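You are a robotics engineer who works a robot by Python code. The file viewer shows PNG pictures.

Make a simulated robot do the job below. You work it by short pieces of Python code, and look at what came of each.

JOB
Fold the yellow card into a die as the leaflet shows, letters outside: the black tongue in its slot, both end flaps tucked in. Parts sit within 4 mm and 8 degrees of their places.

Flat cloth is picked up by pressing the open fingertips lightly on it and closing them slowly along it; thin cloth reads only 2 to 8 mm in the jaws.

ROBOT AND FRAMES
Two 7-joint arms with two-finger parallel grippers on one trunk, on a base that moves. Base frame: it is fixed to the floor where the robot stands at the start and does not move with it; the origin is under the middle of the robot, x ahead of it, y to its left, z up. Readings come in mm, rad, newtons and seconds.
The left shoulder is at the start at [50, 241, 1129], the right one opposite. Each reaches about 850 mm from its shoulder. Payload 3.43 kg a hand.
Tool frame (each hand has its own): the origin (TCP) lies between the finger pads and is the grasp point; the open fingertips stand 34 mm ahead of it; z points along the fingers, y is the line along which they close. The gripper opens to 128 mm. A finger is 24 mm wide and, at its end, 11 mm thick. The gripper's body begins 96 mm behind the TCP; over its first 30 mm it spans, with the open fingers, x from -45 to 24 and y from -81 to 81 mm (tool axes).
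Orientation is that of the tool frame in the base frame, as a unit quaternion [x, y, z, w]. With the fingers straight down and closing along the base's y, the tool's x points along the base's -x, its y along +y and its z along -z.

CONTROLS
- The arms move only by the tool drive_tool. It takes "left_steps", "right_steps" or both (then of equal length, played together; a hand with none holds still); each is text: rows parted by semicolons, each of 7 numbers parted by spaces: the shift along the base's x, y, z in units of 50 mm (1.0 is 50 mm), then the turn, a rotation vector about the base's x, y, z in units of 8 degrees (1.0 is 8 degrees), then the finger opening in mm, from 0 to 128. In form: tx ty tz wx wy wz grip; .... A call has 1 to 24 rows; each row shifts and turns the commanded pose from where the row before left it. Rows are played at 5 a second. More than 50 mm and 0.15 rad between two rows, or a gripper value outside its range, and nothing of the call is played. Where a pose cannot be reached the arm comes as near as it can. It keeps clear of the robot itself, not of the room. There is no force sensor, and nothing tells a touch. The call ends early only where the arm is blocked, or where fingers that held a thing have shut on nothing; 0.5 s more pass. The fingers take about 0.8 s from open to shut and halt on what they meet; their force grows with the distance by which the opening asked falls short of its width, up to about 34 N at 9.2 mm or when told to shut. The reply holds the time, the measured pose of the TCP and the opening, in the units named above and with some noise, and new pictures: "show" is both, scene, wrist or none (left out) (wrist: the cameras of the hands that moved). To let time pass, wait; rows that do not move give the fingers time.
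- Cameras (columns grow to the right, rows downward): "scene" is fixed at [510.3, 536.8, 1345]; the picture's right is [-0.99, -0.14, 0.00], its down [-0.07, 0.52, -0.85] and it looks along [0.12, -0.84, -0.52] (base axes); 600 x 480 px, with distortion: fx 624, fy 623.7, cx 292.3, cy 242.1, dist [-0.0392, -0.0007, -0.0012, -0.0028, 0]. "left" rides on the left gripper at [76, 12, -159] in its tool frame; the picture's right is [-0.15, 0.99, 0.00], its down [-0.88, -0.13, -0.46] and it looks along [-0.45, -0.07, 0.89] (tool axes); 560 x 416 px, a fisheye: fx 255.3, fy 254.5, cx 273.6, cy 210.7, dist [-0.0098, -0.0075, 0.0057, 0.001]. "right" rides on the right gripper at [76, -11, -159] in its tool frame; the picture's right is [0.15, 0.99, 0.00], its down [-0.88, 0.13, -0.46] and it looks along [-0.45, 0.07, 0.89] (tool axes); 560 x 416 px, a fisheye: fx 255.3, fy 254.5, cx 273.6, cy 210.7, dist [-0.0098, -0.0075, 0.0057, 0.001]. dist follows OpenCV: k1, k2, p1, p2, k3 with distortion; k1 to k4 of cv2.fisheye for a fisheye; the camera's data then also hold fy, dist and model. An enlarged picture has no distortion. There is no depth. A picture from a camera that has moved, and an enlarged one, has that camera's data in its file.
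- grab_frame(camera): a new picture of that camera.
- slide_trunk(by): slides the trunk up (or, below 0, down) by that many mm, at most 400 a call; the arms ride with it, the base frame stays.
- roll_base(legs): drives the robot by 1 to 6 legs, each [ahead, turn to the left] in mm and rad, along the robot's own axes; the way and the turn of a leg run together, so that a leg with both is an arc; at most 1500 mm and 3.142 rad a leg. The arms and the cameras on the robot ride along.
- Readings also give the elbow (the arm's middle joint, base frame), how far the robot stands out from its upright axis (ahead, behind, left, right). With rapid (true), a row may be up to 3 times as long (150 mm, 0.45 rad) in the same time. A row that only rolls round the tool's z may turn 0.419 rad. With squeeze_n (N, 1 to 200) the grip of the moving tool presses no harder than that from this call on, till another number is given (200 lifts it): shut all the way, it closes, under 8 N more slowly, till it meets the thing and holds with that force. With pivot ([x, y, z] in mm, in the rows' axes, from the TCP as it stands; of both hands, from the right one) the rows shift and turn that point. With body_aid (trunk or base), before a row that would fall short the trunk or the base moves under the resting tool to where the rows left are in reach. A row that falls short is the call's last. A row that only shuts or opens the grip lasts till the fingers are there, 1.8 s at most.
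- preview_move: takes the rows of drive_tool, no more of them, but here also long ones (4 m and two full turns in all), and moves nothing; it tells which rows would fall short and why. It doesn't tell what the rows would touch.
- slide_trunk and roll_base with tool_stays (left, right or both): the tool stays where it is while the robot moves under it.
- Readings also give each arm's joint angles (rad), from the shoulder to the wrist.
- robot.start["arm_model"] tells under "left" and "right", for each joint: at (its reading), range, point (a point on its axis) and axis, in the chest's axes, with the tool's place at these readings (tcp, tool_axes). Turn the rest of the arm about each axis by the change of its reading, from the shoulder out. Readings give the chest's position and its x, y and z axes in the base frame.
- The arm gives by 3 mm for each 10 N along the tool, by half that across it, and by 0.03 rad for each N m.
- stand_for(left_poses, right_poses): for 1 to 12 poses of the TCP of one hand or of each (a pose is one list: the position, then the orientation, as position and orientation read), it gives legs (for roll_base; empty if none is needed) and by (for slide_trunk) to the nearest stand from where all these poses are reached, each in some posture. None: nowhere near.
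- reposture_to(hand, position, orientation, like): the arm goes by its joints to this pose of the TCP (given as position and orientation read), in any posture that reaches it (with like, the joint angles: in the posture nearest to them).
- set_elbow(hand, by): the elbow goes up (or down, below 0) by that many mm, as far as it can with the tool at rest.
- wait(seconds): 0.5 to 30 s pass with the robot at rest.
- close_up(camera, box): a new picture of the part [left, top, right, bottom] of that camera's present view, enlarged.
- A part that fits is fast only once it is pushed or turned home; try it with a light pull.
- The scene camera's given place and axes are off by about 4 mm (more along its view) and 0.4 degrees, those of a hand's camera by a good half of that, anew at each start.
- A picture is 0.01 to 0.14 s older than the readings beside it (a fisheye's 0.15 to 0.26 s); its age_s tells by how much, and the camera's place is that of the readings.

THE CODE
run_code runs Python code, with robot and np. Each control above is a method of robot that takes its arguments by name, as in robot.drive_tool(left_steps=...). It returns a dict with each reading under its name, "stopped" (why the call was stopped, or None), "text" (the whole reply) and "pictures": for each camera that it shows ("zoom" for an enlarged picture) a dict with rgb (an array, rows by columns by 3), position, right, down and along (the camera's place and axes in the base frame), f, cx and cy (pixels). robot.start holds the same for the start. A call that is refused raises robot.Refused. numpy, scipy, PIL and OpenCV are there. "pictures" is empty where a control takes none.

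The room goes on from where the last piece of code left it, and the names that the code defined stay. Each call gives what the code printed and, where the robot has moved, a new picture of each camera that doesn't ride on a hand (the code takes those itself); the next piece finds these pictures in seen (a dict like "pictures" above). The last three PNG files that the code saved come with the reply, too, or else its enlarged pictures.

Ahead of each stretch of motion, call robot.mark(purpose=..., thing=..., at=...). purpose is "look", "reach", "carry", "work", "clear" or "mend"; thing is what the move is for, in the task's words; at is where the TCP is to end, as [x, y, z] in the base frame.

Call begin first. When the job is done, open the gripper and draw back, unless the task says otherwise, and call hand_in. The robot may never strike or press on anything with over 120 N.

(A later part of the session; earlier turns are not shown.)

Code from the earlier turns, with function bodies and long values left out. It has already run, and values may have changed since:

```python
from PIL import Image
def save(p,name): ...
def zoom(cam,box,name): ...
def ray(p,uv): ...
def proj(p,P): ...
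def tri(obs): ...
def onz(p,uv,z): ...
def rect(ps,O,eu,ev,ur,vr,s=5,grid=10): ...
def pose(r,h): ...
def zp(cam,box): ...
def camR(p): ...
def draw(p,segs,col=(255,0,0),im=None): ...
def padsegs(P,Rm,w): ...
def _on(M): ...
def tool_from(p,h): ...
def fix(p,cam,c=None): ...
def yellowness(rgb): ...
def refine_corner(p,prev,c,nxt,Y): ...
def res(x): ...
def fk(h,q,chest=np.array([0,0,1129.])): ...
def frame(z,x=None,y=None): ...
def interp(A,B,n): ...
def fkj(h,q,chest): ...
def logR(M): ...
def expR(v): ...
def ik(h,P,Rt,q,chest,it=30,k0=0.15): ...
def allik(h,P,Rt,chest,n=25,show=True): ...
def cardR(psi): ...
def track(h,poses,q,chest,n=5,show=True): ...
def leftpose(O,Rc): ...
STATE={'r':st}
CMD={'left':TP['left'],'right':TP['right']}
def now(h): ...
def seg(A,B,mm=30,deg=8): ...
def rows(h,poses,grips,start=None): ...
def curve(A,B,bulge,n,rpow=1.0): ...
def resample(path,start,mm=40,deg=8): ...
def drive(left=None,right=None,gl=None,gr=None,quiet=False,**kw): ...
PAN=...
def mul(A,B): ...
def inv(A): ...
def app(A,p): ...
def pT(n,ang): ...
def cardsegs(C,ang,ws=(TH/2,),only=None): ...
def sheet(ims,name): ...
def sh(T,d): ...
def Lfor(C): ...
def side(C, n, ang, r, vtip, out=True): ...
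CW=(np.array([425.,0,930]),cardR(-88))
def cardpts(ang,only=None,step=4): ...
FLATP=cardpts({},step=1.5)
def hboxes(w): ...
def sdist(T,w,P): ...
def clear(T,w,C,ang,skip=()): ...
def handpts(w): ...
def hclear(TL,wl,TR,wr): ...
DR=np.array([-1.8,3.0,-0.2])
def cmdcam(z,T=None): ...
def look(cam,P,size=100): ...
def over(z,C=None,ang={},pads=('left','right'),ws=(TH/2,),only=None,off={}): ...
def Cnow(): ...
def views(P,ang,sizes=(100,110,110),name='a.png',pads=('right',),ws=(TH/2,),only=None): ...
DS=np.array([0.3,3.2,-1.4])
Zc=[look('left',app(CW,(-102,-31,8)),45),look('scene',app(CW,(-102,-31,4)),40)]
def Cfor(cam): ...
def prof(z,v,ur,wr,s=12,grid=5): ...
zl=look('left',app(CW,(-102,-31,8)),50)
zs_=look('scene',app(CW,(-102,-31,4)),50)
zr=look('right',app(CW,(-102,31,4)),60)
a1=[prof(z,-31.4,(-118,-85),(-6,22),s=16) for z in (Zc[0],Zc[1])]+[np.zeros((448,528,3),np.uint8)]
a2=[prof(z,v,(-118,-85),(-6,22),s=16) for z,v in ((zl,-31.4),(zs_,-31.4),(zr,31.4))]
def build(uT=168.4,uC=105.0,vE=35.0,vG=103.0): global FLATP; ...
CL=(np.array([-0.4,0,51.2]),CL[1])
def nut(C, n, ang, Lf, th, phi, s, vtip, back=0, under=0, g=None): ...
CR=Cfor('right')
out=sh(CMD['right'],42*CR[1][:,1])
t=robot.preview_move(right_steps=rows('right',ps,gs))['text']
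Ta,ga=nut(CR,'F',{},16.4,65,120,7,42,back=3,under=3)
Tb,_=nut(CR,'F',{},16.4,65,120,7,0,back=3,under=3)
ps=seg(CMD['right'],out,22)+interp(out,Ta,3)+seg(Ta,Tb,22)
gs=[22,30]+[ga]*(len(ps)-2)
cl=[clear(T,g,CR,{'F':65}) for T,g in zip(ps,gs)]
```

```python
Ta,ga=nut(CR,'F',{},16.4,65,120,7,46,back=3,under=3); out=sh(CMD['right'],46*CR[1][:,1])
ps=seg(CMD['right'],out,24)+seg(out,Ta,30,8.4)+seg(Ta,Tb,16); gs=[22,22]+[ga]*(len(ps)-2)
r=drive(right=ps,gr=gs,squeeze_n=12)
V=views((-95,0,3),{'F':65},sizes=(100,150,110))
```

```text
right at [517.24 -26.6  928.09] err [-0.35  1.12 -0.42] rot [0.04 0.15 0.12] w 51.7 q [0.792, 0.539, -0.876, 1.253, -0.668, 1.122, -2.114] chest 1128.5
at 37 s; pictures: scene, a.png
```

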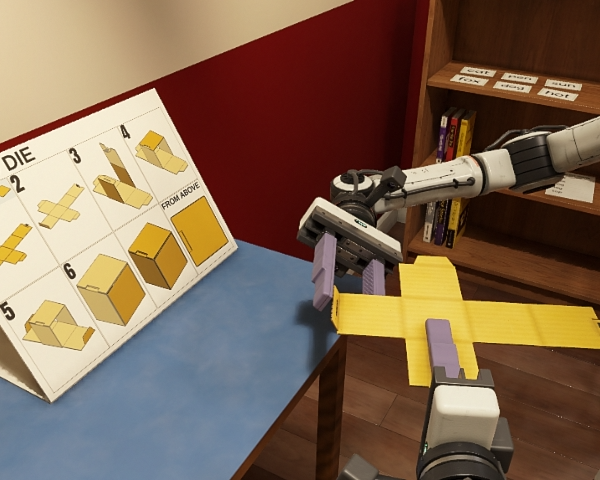

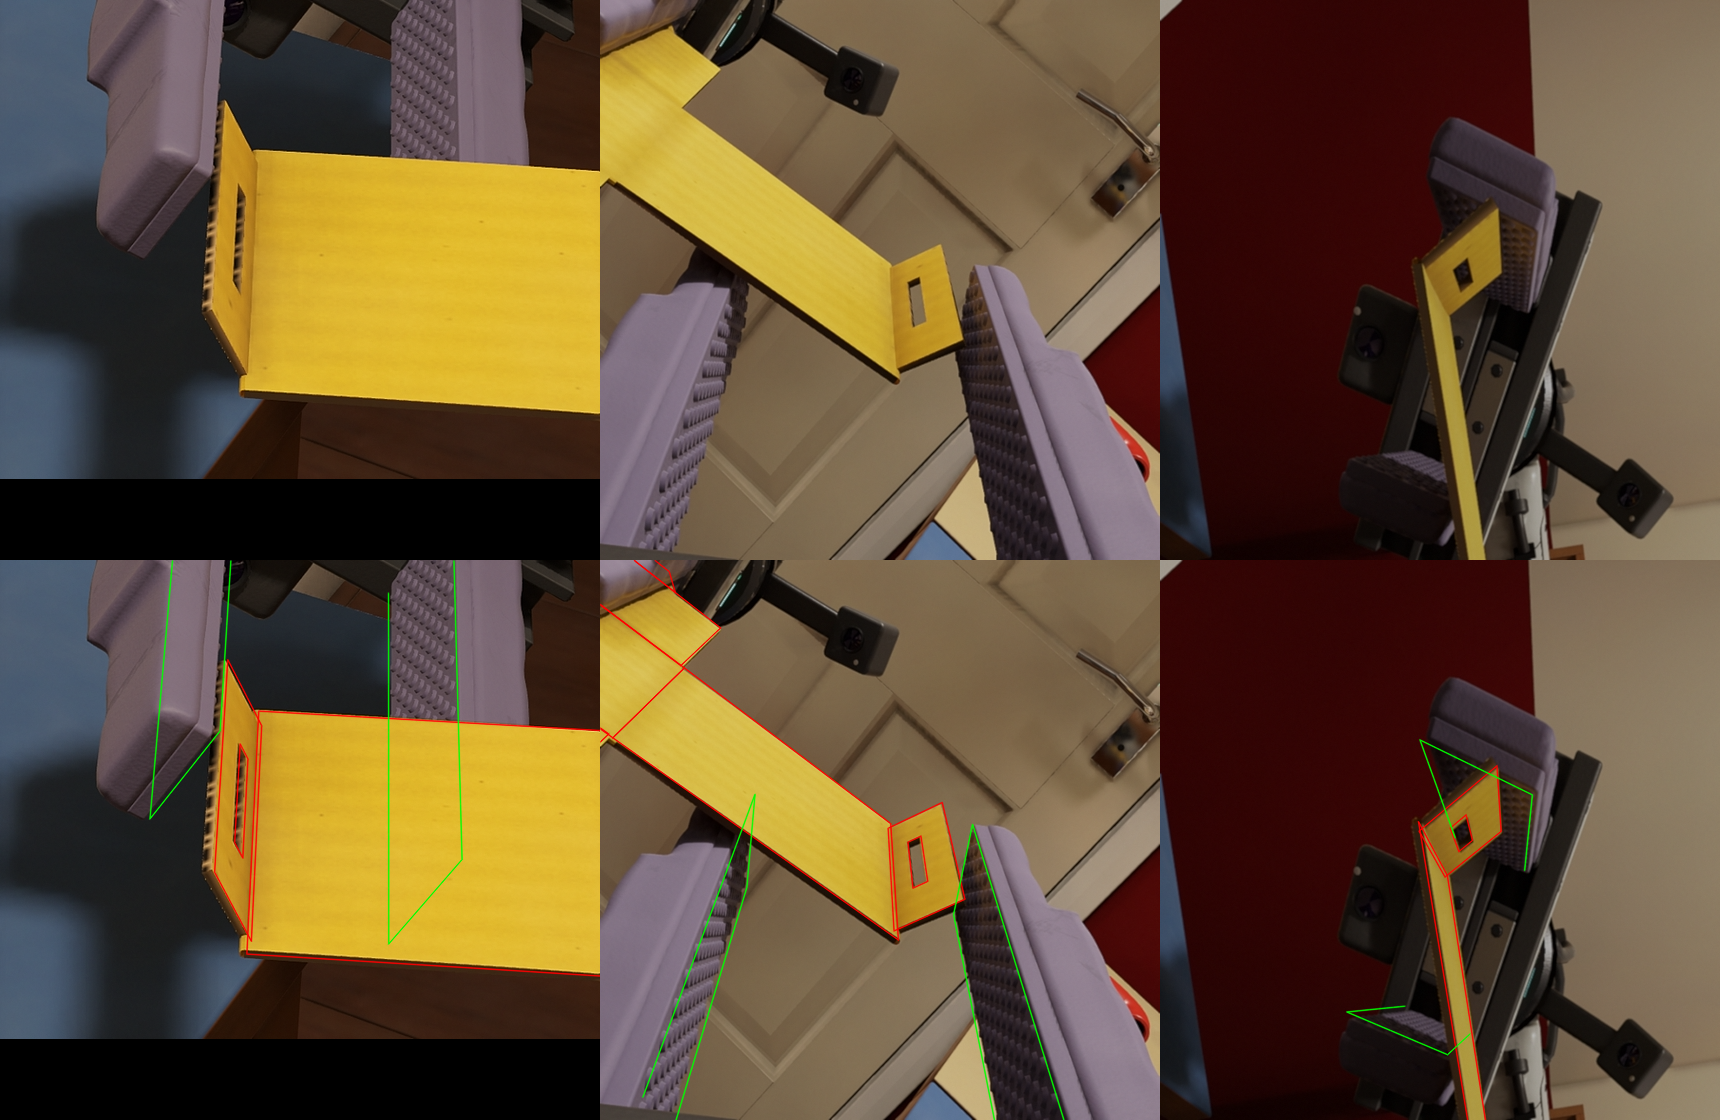

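```python
seq=[nut(CR,'F',{},16.4,th,ph,7,0,under=2) for th,ph in zip(np.linspace(68,125,7),np.linspace(121,152,7))]
print([round(g,1) for T,g in seq])
robot.mark(purpose='work',thing='slot flap',at=list(map(float,seq[-1][0][0])))
r=drive(right=[s[0] for s in seq],gr=[s[1] for s in seq])
V=views((-95,0,3),{'F':125},sizes=(100,150,110))
def profs(P,specs,ur,wr,s=14,size=60,name='b.png'):
    ims=[prof(look(c,app(Cfor(c),(P[0],v,P[1])),size),v,ur,wr,s=s) for c,v in specs]; sheet(ims,name)
profs((-95,5),[('left',-31.4),('scene',-31.4)],(-115,-70),(-15,25),size=70)
```

```text
[np.float64(46.1), np.float64(41.2), np.float64(37.0), np.float64(33.2), np.float64(29.6), np.float64(26.1), np.float64(22.7)]
right at [517.98 -27.26 932.81] err [0.37 0.46 1.46] rot [-0.12  0.07 -0.2 ] w 27.5 q [0.742, 0.504, -0.763, 1.262, -0.773, 1.159, -2.613] chest 1128.5
at 39 s; pictures: scene, a.png, b.png
```

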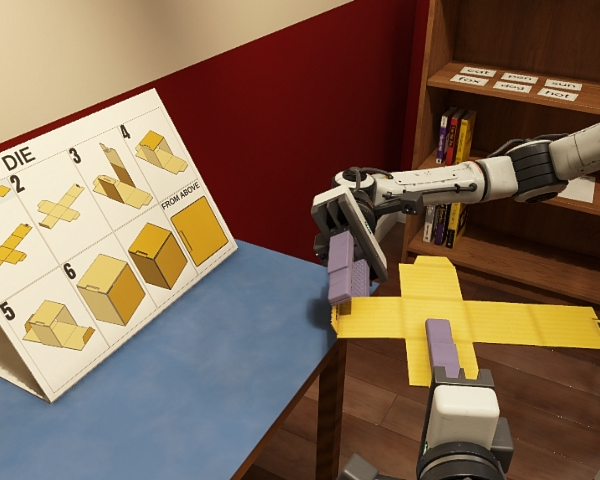

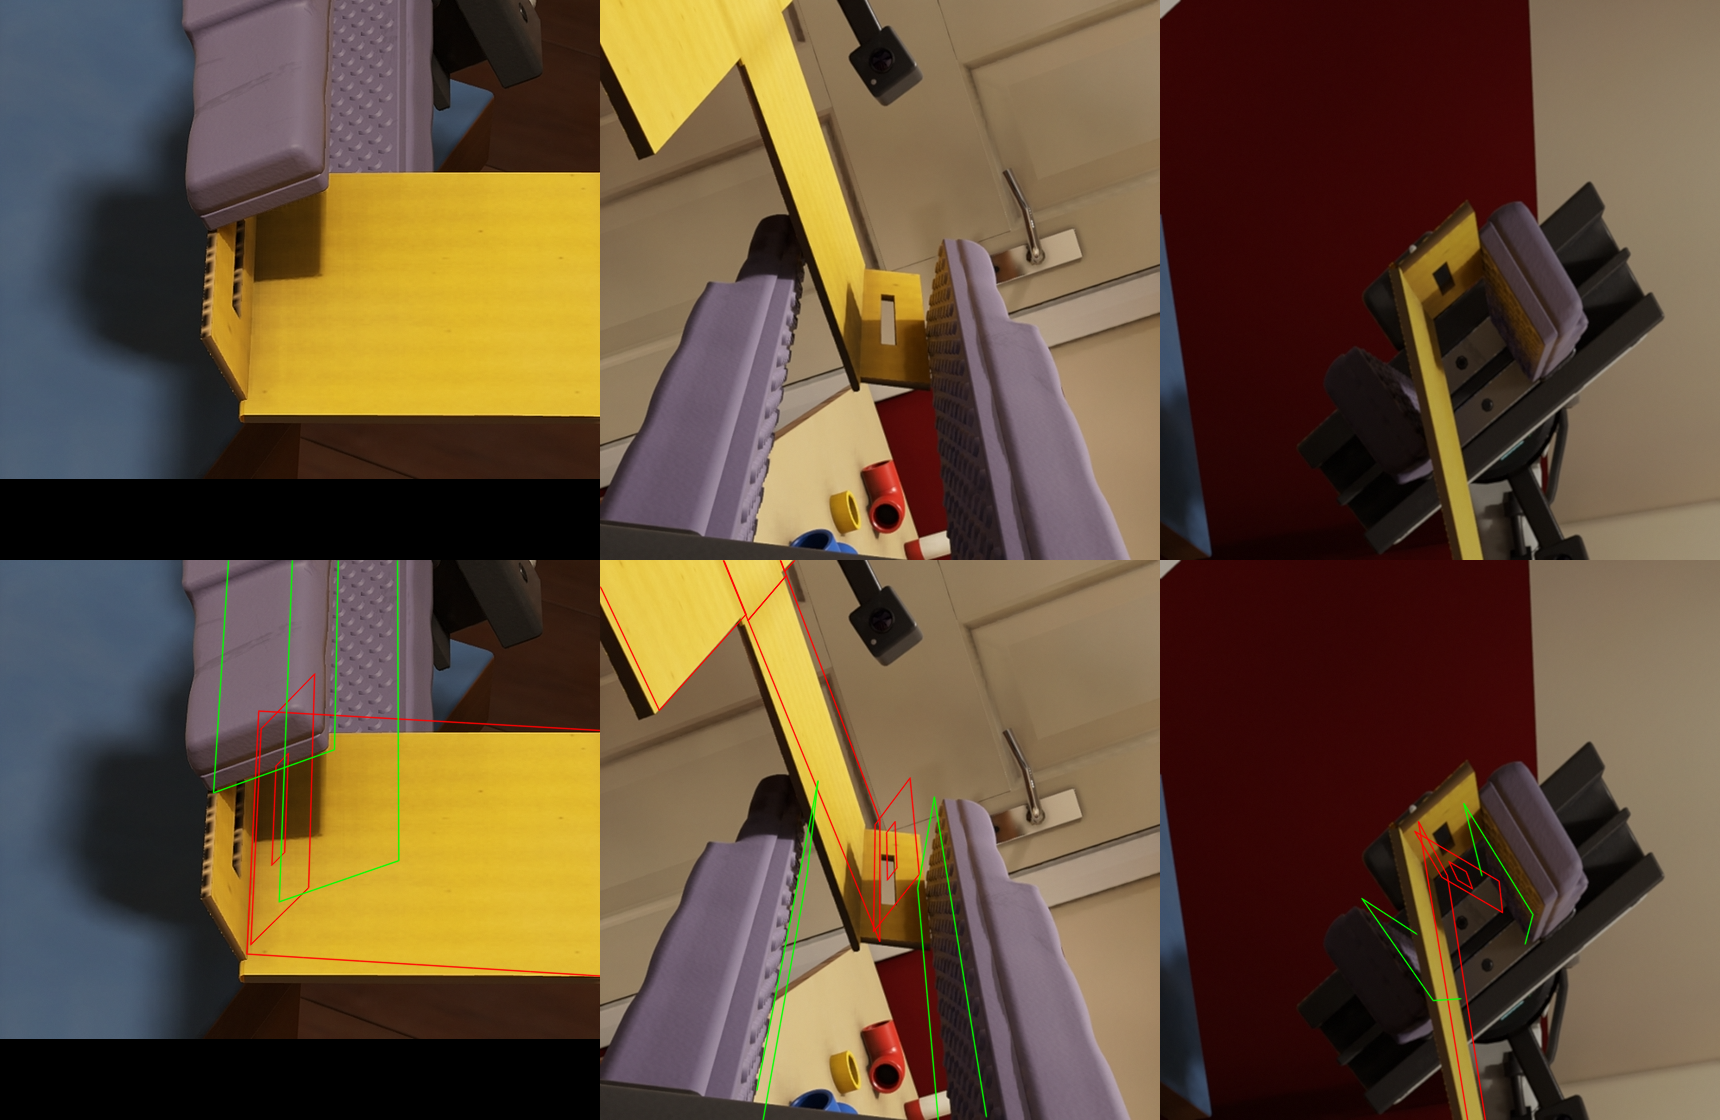

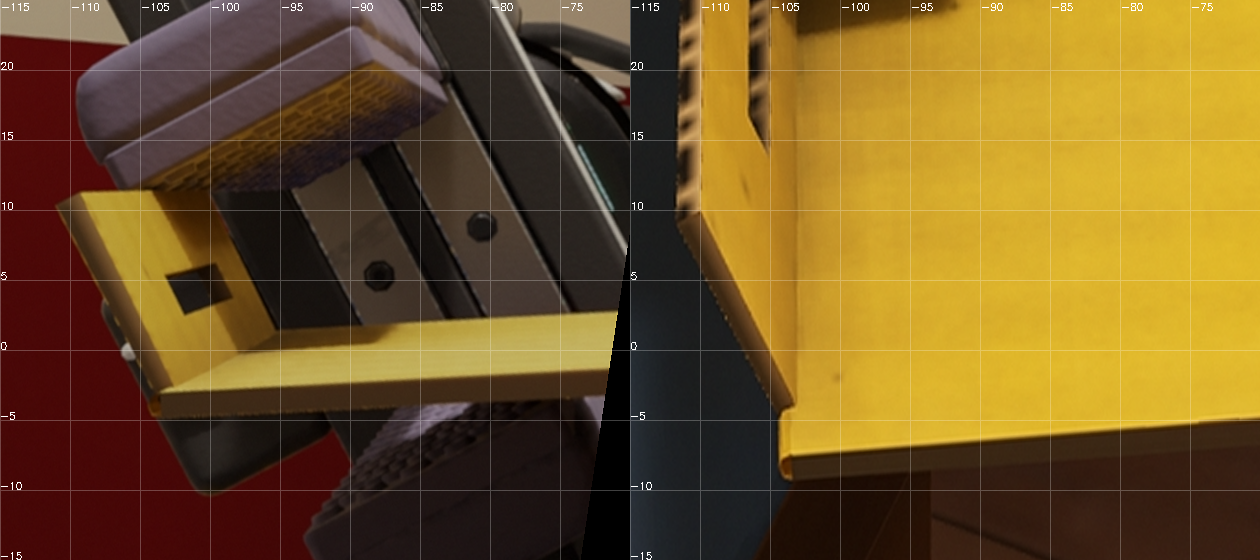

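```python
robot.mark(purpose='mend',thing='slot flap',at=list(map(float,Tb[0])))
ps=[CMD['right']]+seg(CMD['right'],Tb,20,8.4)
seq=[nut(CR,'F',{},16.4,th,120,7,0,g=ga)[0] for th in np.linspace(68,112,6)]
print([clear(T,ga,CR,{'F':th},skip=('F',)) for T,th in zip(seq,np.linspace(68,112,6))])
r=drive(right=ps+seq,gr=ga)
V=views((-95,0,3),{'F':112},sizes=(100,150,110))
profs((-95,5),[('left',-31.4),('scene',-31.4),('right',31.4)],(-115,-75),(-15,25),size=70)
```

```text
[('A', 4.1), ('A', 3.2), ('A', 2.7), ('A', 2.6), ('A', 2.8), ('A', 2.3)]
right at [501.8  -29.22 928.56] err [-0.14 -0.95  0.52] rot [ 0.06  0.12 -0.07] w 51.7 q [0.742, 0.572, -0.846, 1.339, -0.691, 1.094, -2.091] chest 1128.5
at 41 s; pictures: scene, a.png, b.png
```

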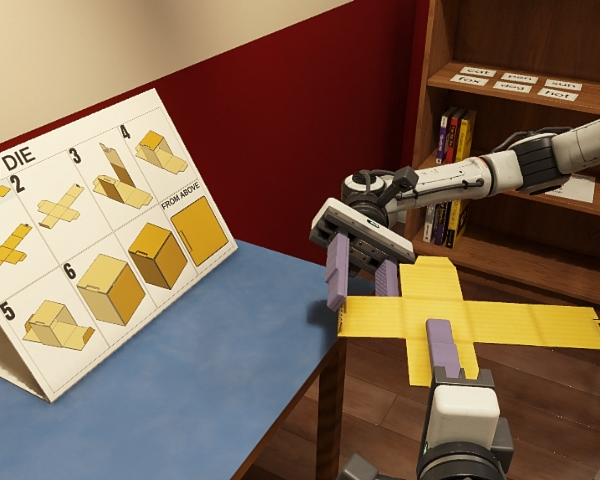

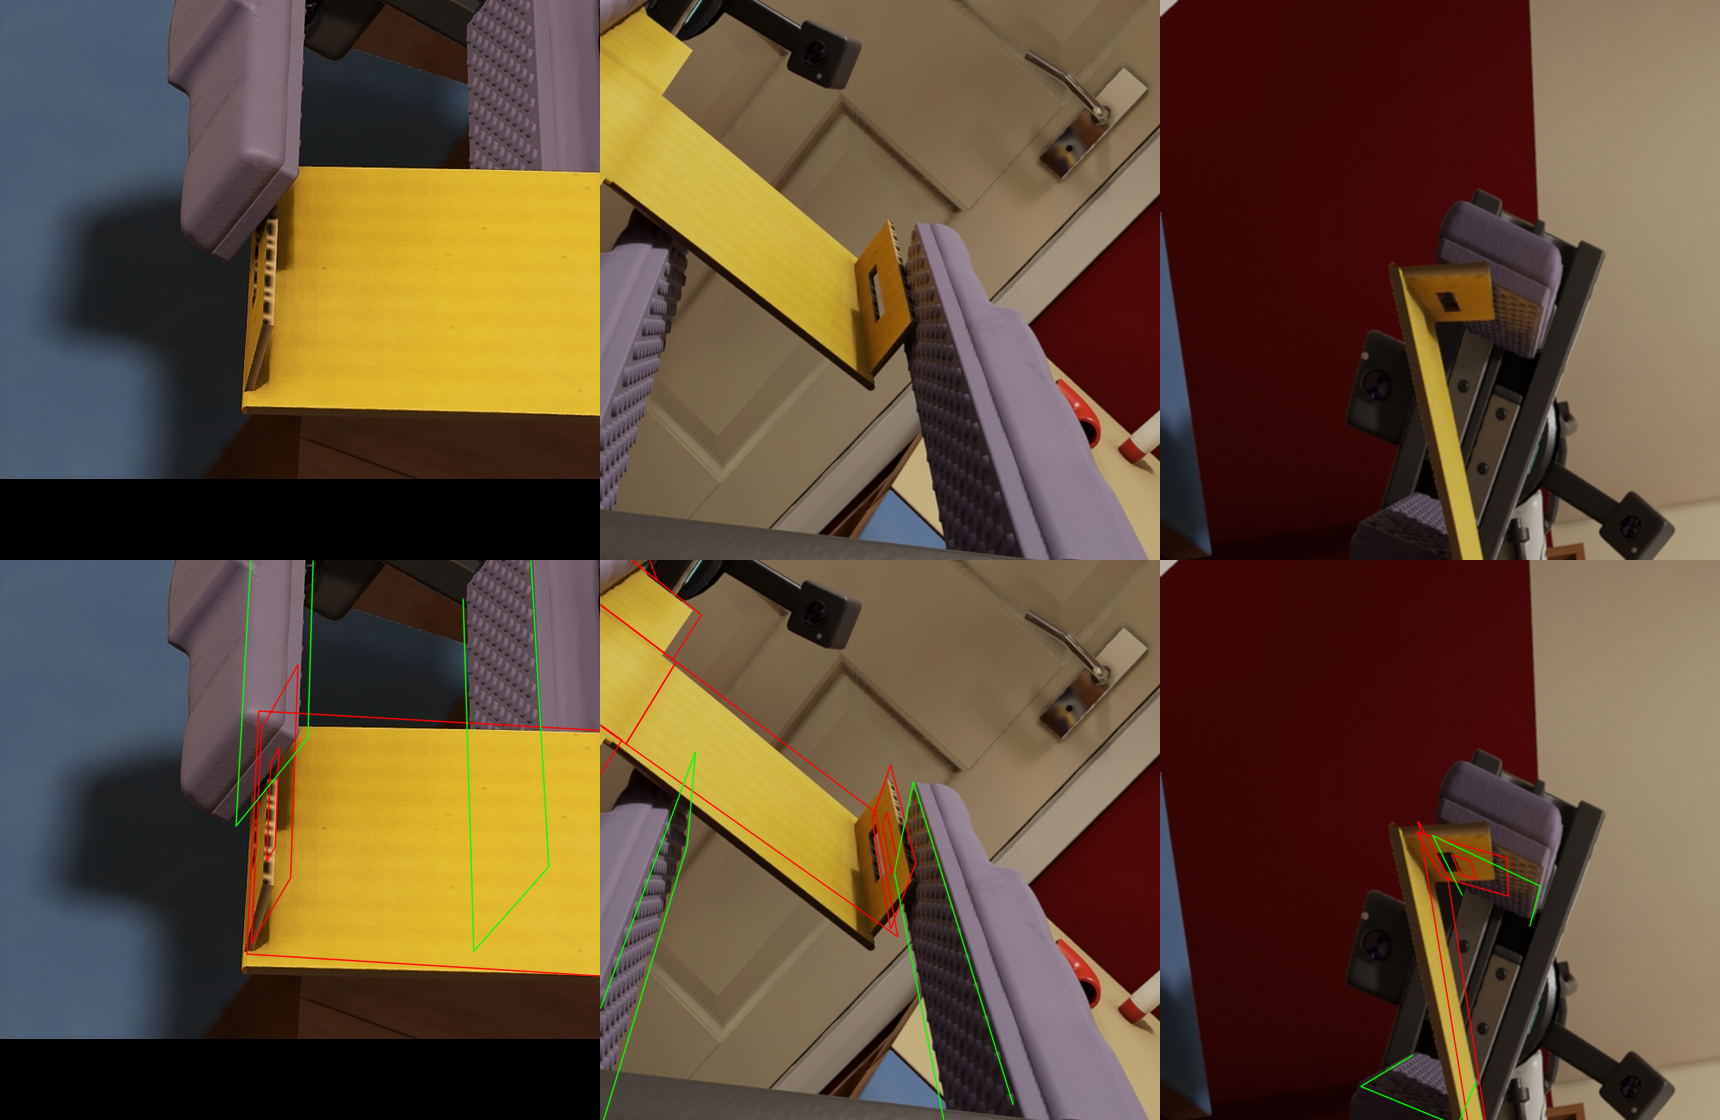

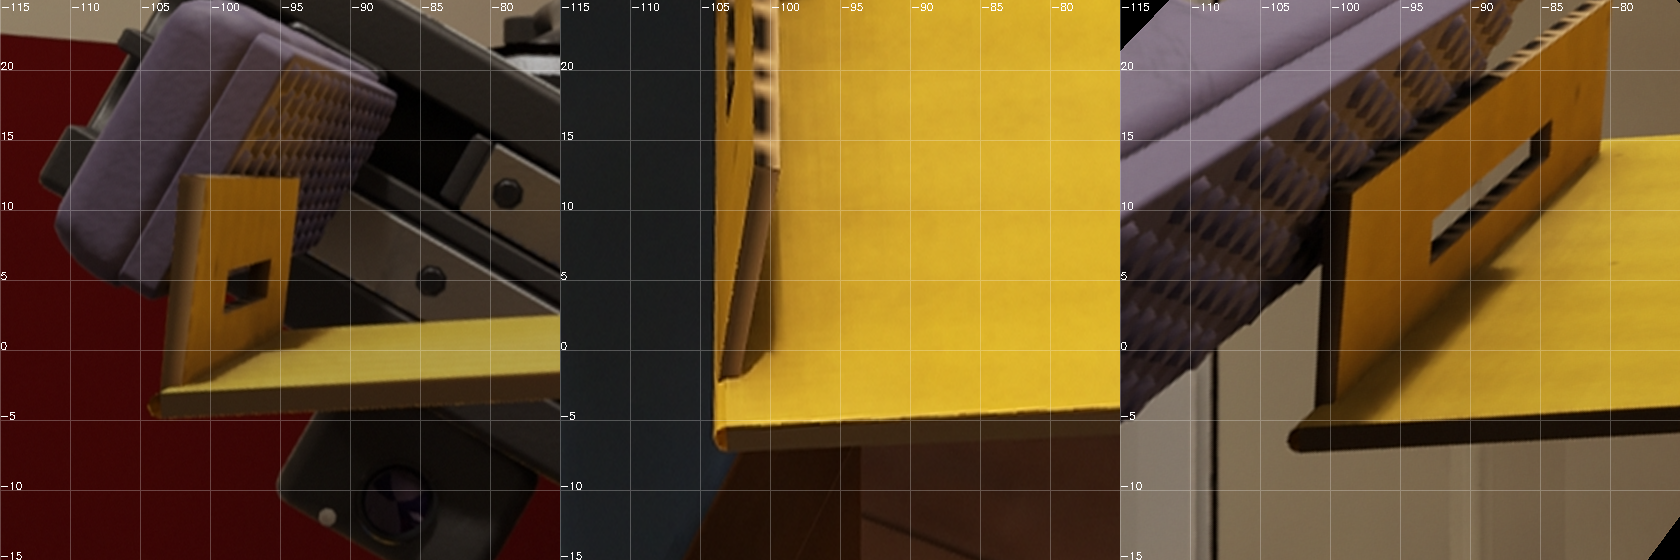

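```python
profs((-95,5),[('left',-31.4),('scene',-31.4),('right',31.4)],(-115,-75),(-15,25),size=70,name='a.png')
r=robot.wait(seconds=0.5); STATE['r']=r; print(r['t'],r['right_position'],CMD['right'][0],r['left_position'],CMD['left'][0])
profs((-95,5),[('left',-31.4),('scene',-31.4),('right',31.4)],(-115,-75),(-15,25),size=70)
profs((-95,5),[('left',0),('scene',0)],(-120,-75),(-15,30),size=70,name='c.png')
T=CMD['right']; print(app(inv(Cfor('right')),app(T,[(12,ga/2,34),(-12,ga/2,34)])))
```

```text
41.9 [502.2, -27.2, 928.1] [501.94 -28.27 928.04] [421.7, 49.4, 929.4] [423.21  51.17 930.  ]
[[ -94.44    0.     21.59]
 [-106.44    0.      0.8 ]]
at 42 s; pictures: scene, a.png, b.png, c.png
```

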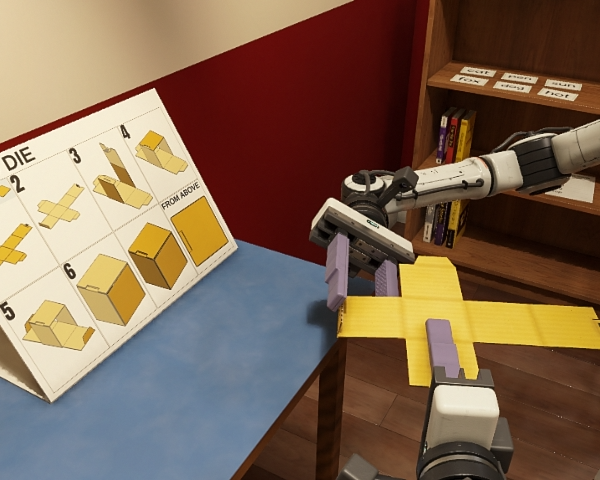

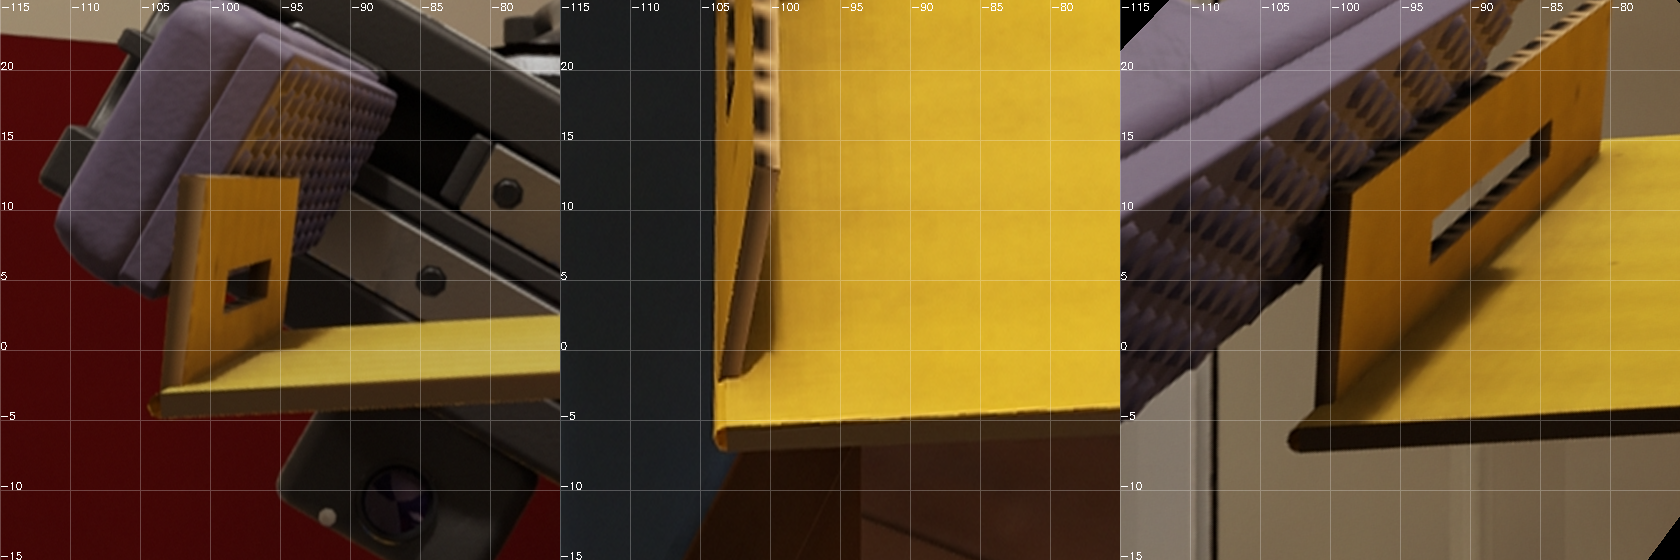

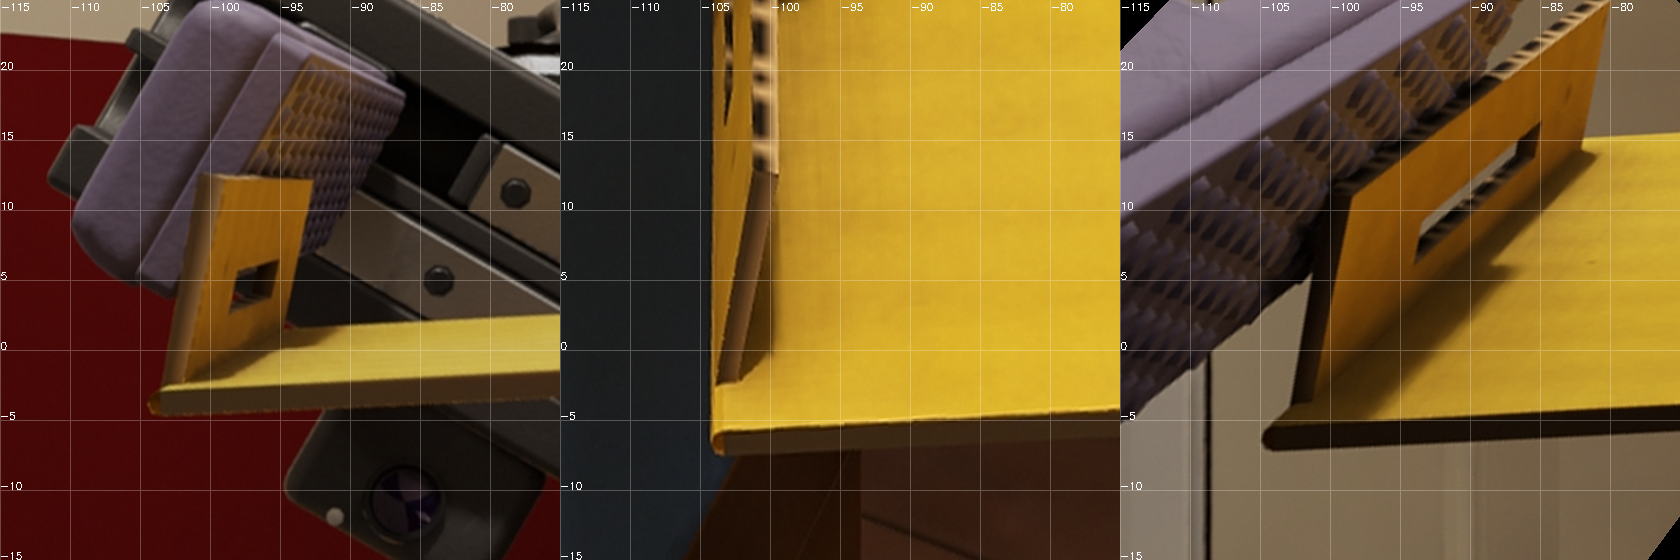

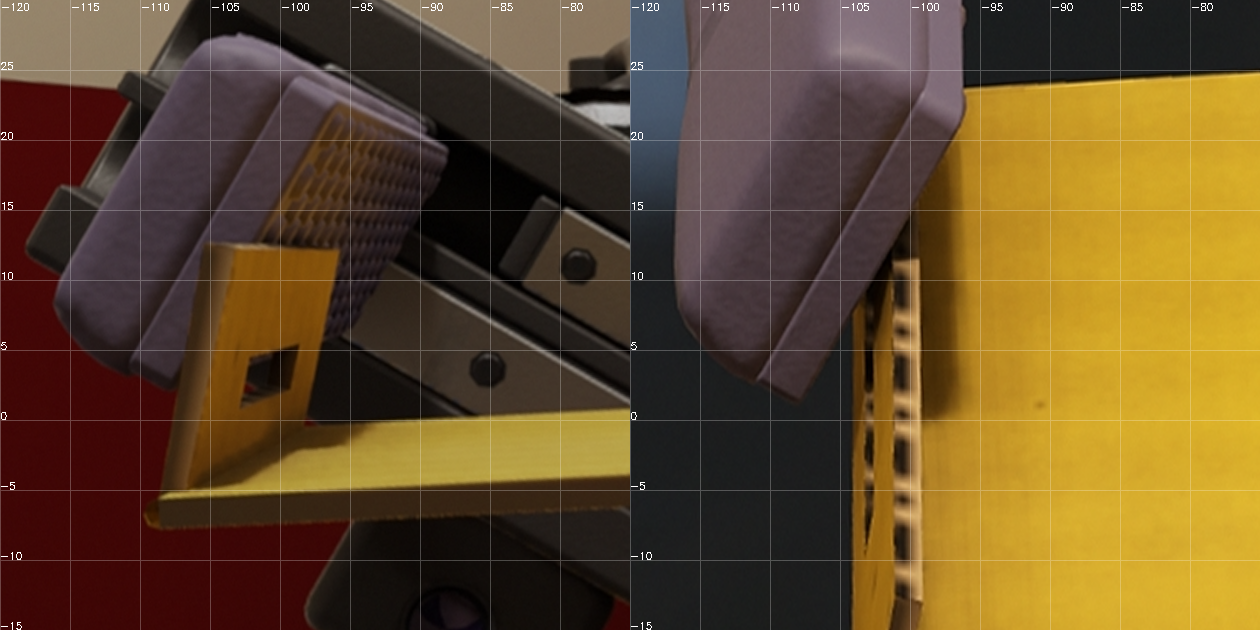

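```python
def settle():
    STATE['r']=robot.wait(seconds=0.5); return STATE['r']
DR=DR+CW[1]@np.array([0.5,0,-0.5]); CR=Cfor('right')
seq=[nut(CR,'F',{'A':-3},16.4,th,ph,10,0,g=ga)[0] for th,ph in zip(np.linspace(111,139,5),np.linspace(128,152,5))]
robot.mark(purpose='work',thing='slot flap',at=list(map(float,seq[-1][0])))
r=drive(right=seq,gr=ga); settle()
profs((-95,5),[('left',-31.4),('scene',-31.4),('right',31.4)],(-115,-75),(-15,25),size=70)
```

```text
right at [504.95 -28.46 914.4 ] err [ 1.15 -0.26 -0.09] rot [ 0.15  0.18 -0.01] w 51.7 q [0.691, 0.52, -0.764, 1.29, -0.768, 1.15, -2.599] chest 1128.9
at 44 s; pictures: scene, b.png
```

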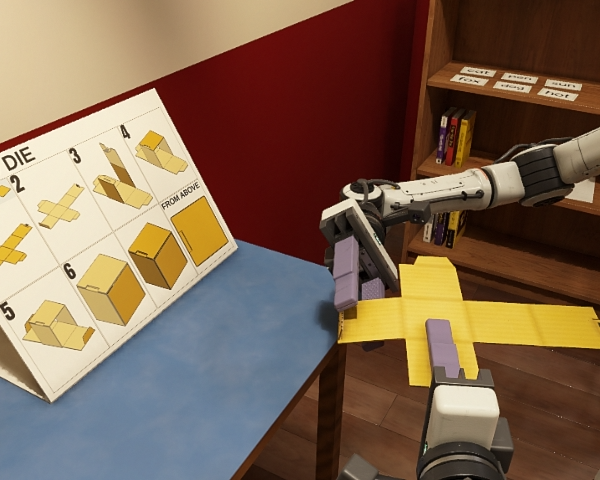

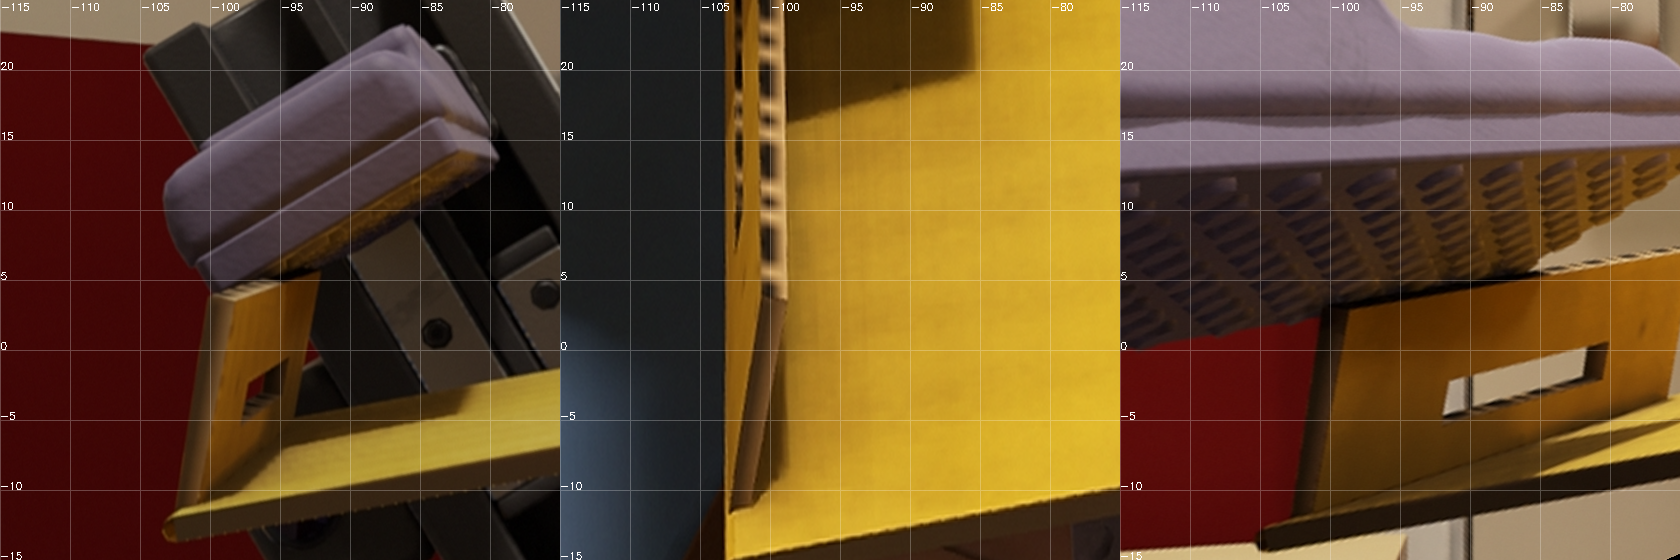

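```python
Tc,_=nut(CR,'F',{'A':-5},16.4,65,125,8,0,back=1.5,g=ga)
robot.mark(purpose='mend',thing='slot flap',at=list(map(float,Tc[0])))
r=drive(right=seg(CMD['right'],Tc,10,8),gr=ga); settle()
profs((-95,5),[('left',-31.4),('scene',-31.4),('right',31.4)],(-115,-75),(-15,25),size=70)
```

```text
right at [517.43 -26.9  921.16] err [ 1.17  0.87 -0.29] rot [-0.06  0.23 -0.02] w 51.6 q [0.77, 0.529, -0.85, 1.239, -0.693, 1.141, -2.119] chest 1128.9
at 46 s; pictures: scene, b.png
```

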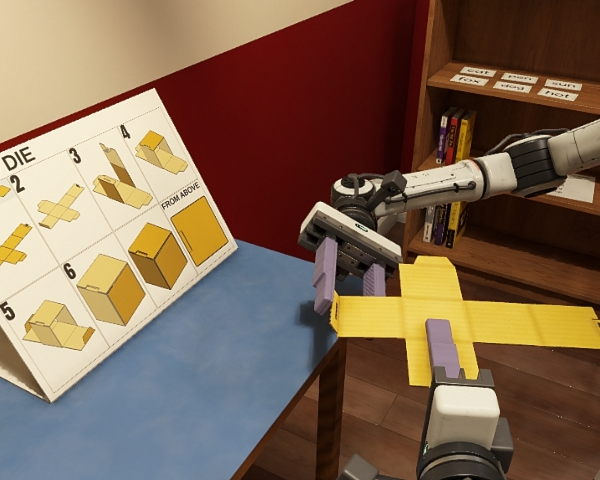

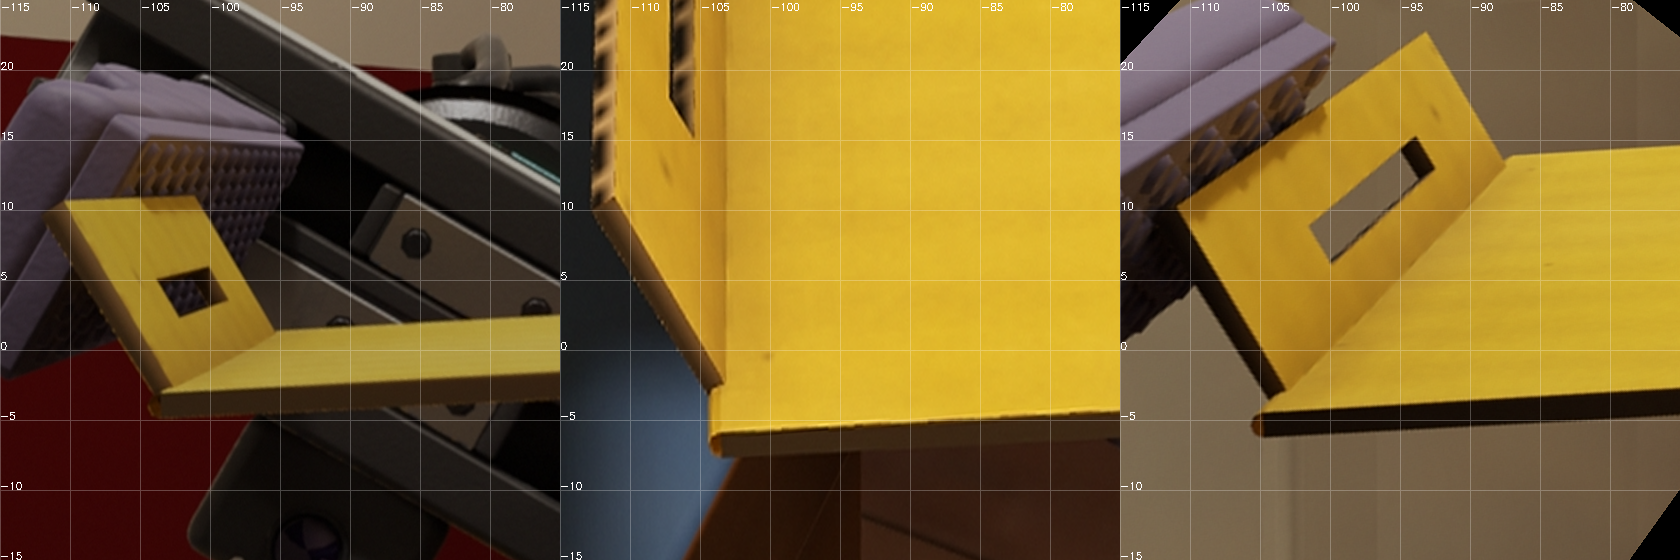

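```python
ths=np.linspace(64,139,9)[1:]
seq=[nut(CR,'F',{'A':np.interp(th,[64,139],[-3,-8])},16.4,th,np.interp(th,[64,110,139],[123,127,145]),6,0,g=ga)[0] for th in ths]
robot.mark(purpose='work',thing='slot flap',at=list(map(float,seq[-1][0])))
r=drive(right=seq,gr=ga); settle()
profs((-95,0),[('left',-31.4),('scene',-31.4),('right',31.4)],(-115,-75),(-20,20),size=70)
```

```text
right at [503.02 -28.42 909.8 ] err [ 0.35 -0.18  0.12] rot [-0.03 -0.2  -0.3 ] w 51.9 q [0.703, 0.539, -0.812, 1.293, -0.728, 1.126, -2.421] chest 1128.6
at 48 s; pictures: scene, b.png
```

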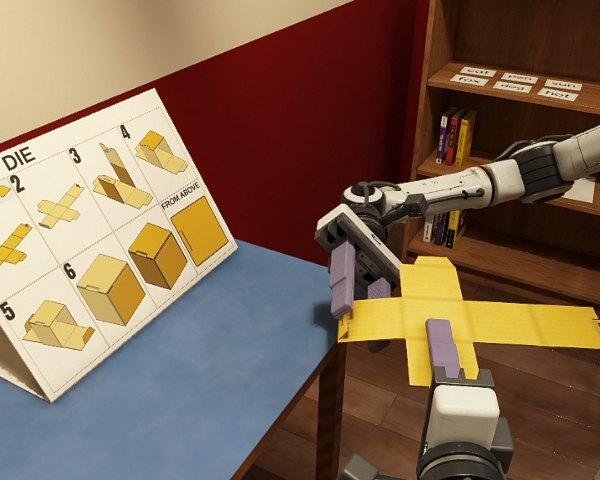

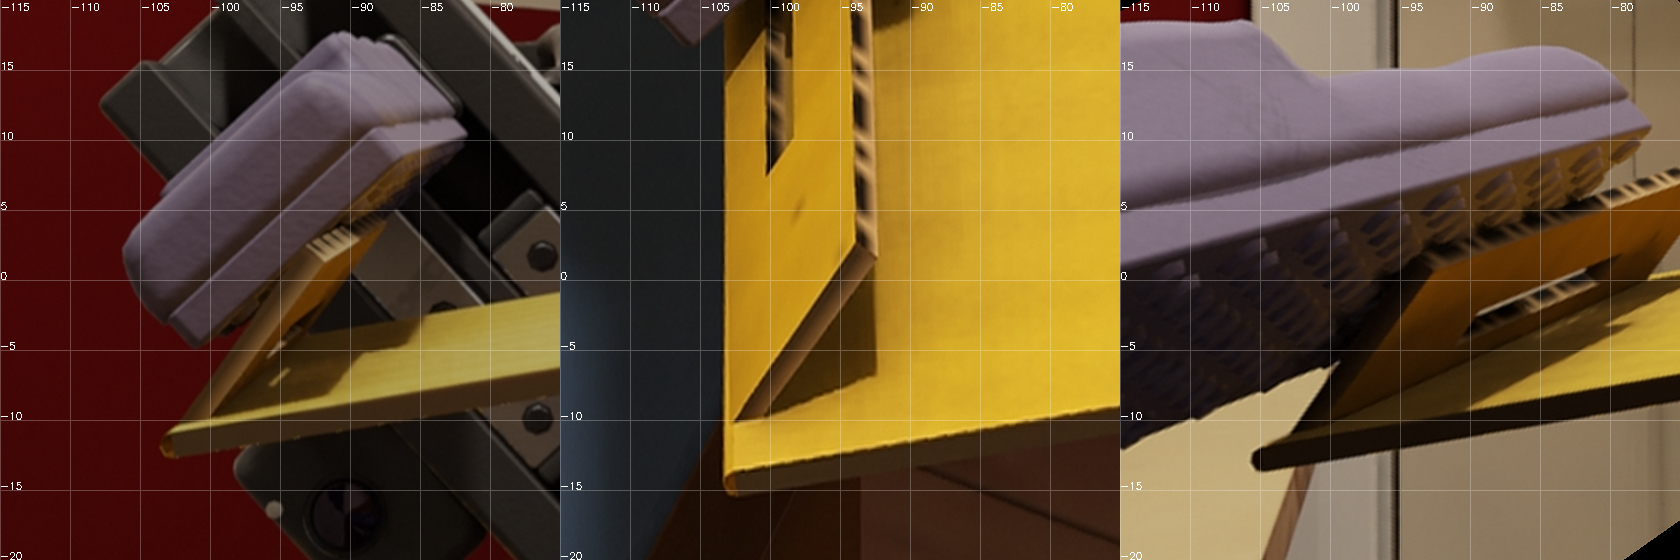

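```python
Td=sh(CMD['right'],CR[1]@np.array([1.85,0,-1.15]))
r=drive(right=[Td],gr=ga); settle()
profs((-95,0),[('left',-31.4),('scene',-31.4),('right',31.4)],(-115,-75),(-20,20),size=70,name='a.png')
Te=sh(Td,CR[1]@np.array([-9,4,9])); Tf=sh(Td,CR[1]@np.array([-17,14,12])); Tg=sh(Td,CR[1]@np.array([-17,50,12]))
print([clear(T,ga,CR,{'A':-3,'F':91}) for T in (Tf,Tg)])
robot.mark(purpose='clear',thing='slot flap',at=list(map(float,Tg[0])))
r=drive(right=[Te,Tf,Tg],gr=ga); settle()
profs((-95,0),[('left',-31.4),('scene',-31.4),('right',31.4)],(-115,-75),(-20,20),size=70)
```

```text
right at [500.59 -28.11 907.04] err [-0.23  0.2  -1.49] rot [-0.06 -0.01 -0.27] w 51.9 q [0.696, 0.543, -0.812, 1.302, -0.728, 1.122, -2.419] chest 1128.6
[('F', 2.9), ('F', 18.1)]
right at [520.2  -76.63 920.85] err [0.64 1.06 0.32] rot [-0.1  -0.03 -0.16] w 51.5 q [0.744, 0.585, -0.768, 1.197, -0.693, 1.257, -2.428] chest 1128.6
at 51 s; pictures: scene, a.png, b.png
```

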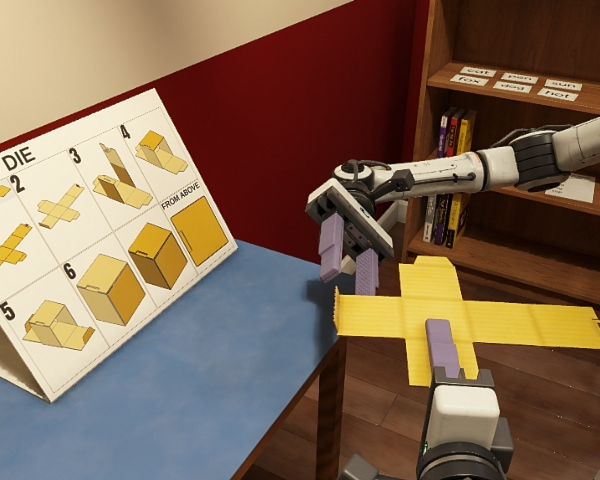

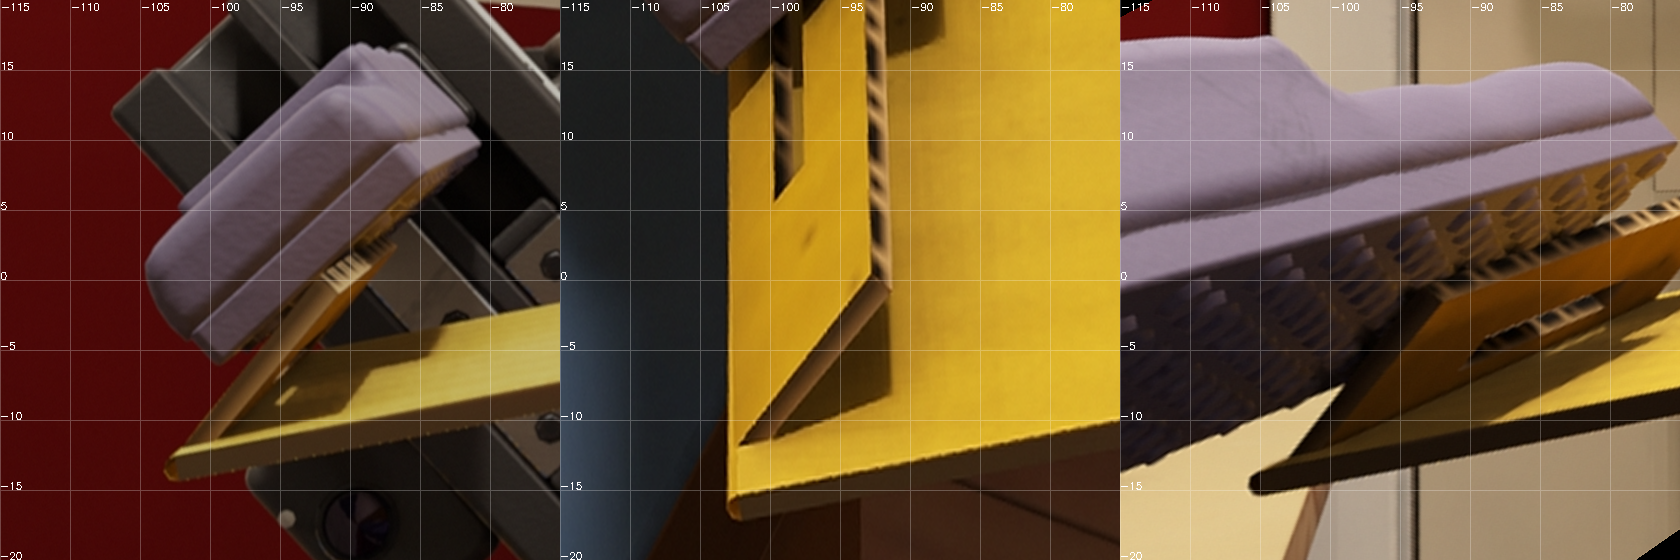

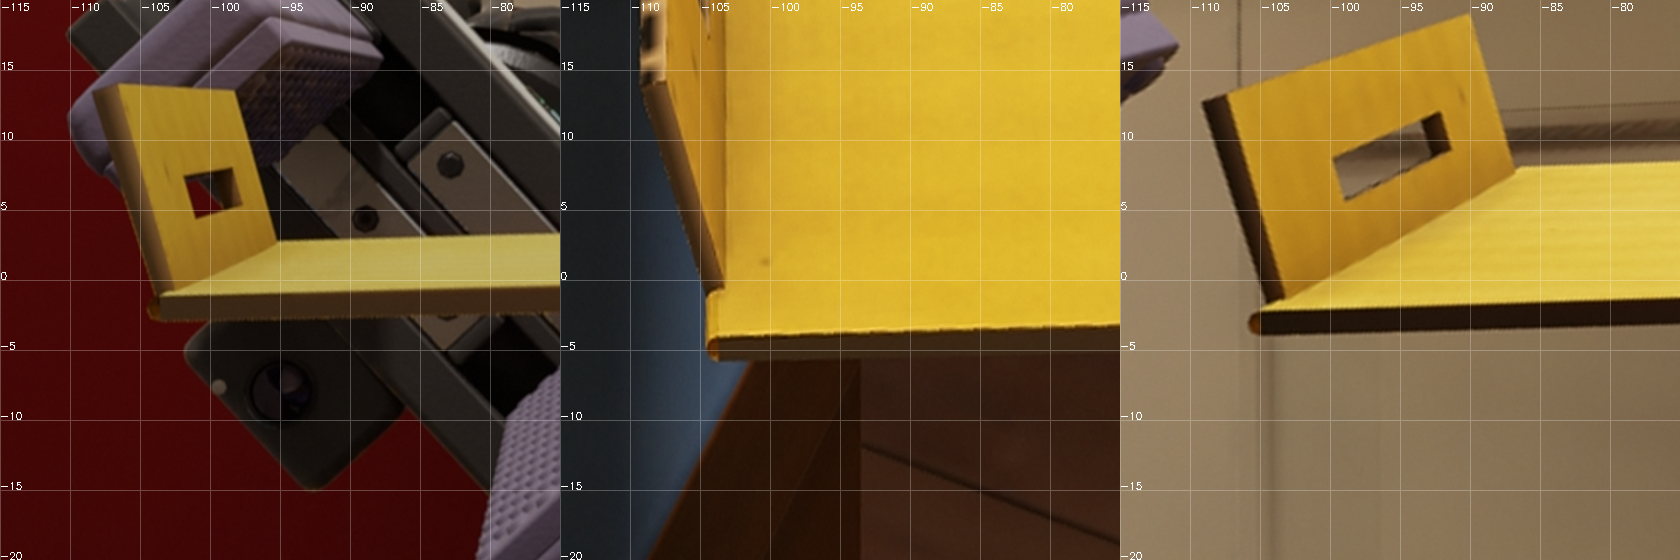

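```python
def level(C,u,w,vtip): return mul(C,(np.array([u,vtip+34,w]),frame([0,-1,0],x=[-1,0,0])))
def rollrows(A,R1,step=23):
    v=logR(R1@A[1].T); n=int(np.ceil(np.degrees(np.linalg.norm(v))/step)); return [(A[0],expR(v*(i+1)/n)@A[1]) for i in range(n)]
P0=level(CR,-130,0.75,46); P1=level(CR,-129,0.75,-3); P2=level(CR,-104,0.75,-3)
ps=seg(CMD['right'],P0,30,8.4)+seg(P0,P1,25); gs=list(np.linspace(ga,12.5,8))+[12.5]*(len(ps)-8)
cl=[clear(T,g,CR,{'A':-1.5,'F':76}) for T,g in zip(ps,gs)]; print(cl)
robot.mark(purpose='reach',thing='slot flap',at=list(map(float,P1[0])))
r=drive(right=ps,gr=gs)
robot.mark(purpose='work',thing='slot flap',at=list(map(float,P2[0])))
r=drive(right=seg(P1,P2,5),gr=12.5); settle()
profs((-95,0),[('left',-31.4),('scene',-31.4),('right',31.4)],(-115,-75),(-20,20),size=70)
```

```text
[('F', 17.8), ('A', 15.5), ('A', 13.3), ('A', 12.8), ('A', 12.6), ('A', 12.3), ('A', 12.1), ('A', 11.9), ('A', 11.6), ('A', 11.4), ('A', 11.2), ('A', 10.9), ('A', 11.3), ('A', 12.4), ('A', 14.2), ('F', 15.2), ('F', 17.0), ('F', 9.0), ('F', 8.5)]
right at [552.65 -22.62 930.87] err [0.35 0.89 0.82] rot [-0.19 -0.14  0.17] w 12.3 q [1.033, 0.52, -1.223, 1.045, -0.351, 1.133, -0.199] chest 1128.7
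right at [529.03 -24.14 931.01] err [1.71 0.24 0.96] rot [-0.26 -0.2  -0.04] w 12.4 q [1.012, 0.607, -1.255, 1.208, -0.316, 1.047, -0.208] chest 1129.0
at 57 s; pictures: scene, b.png
```

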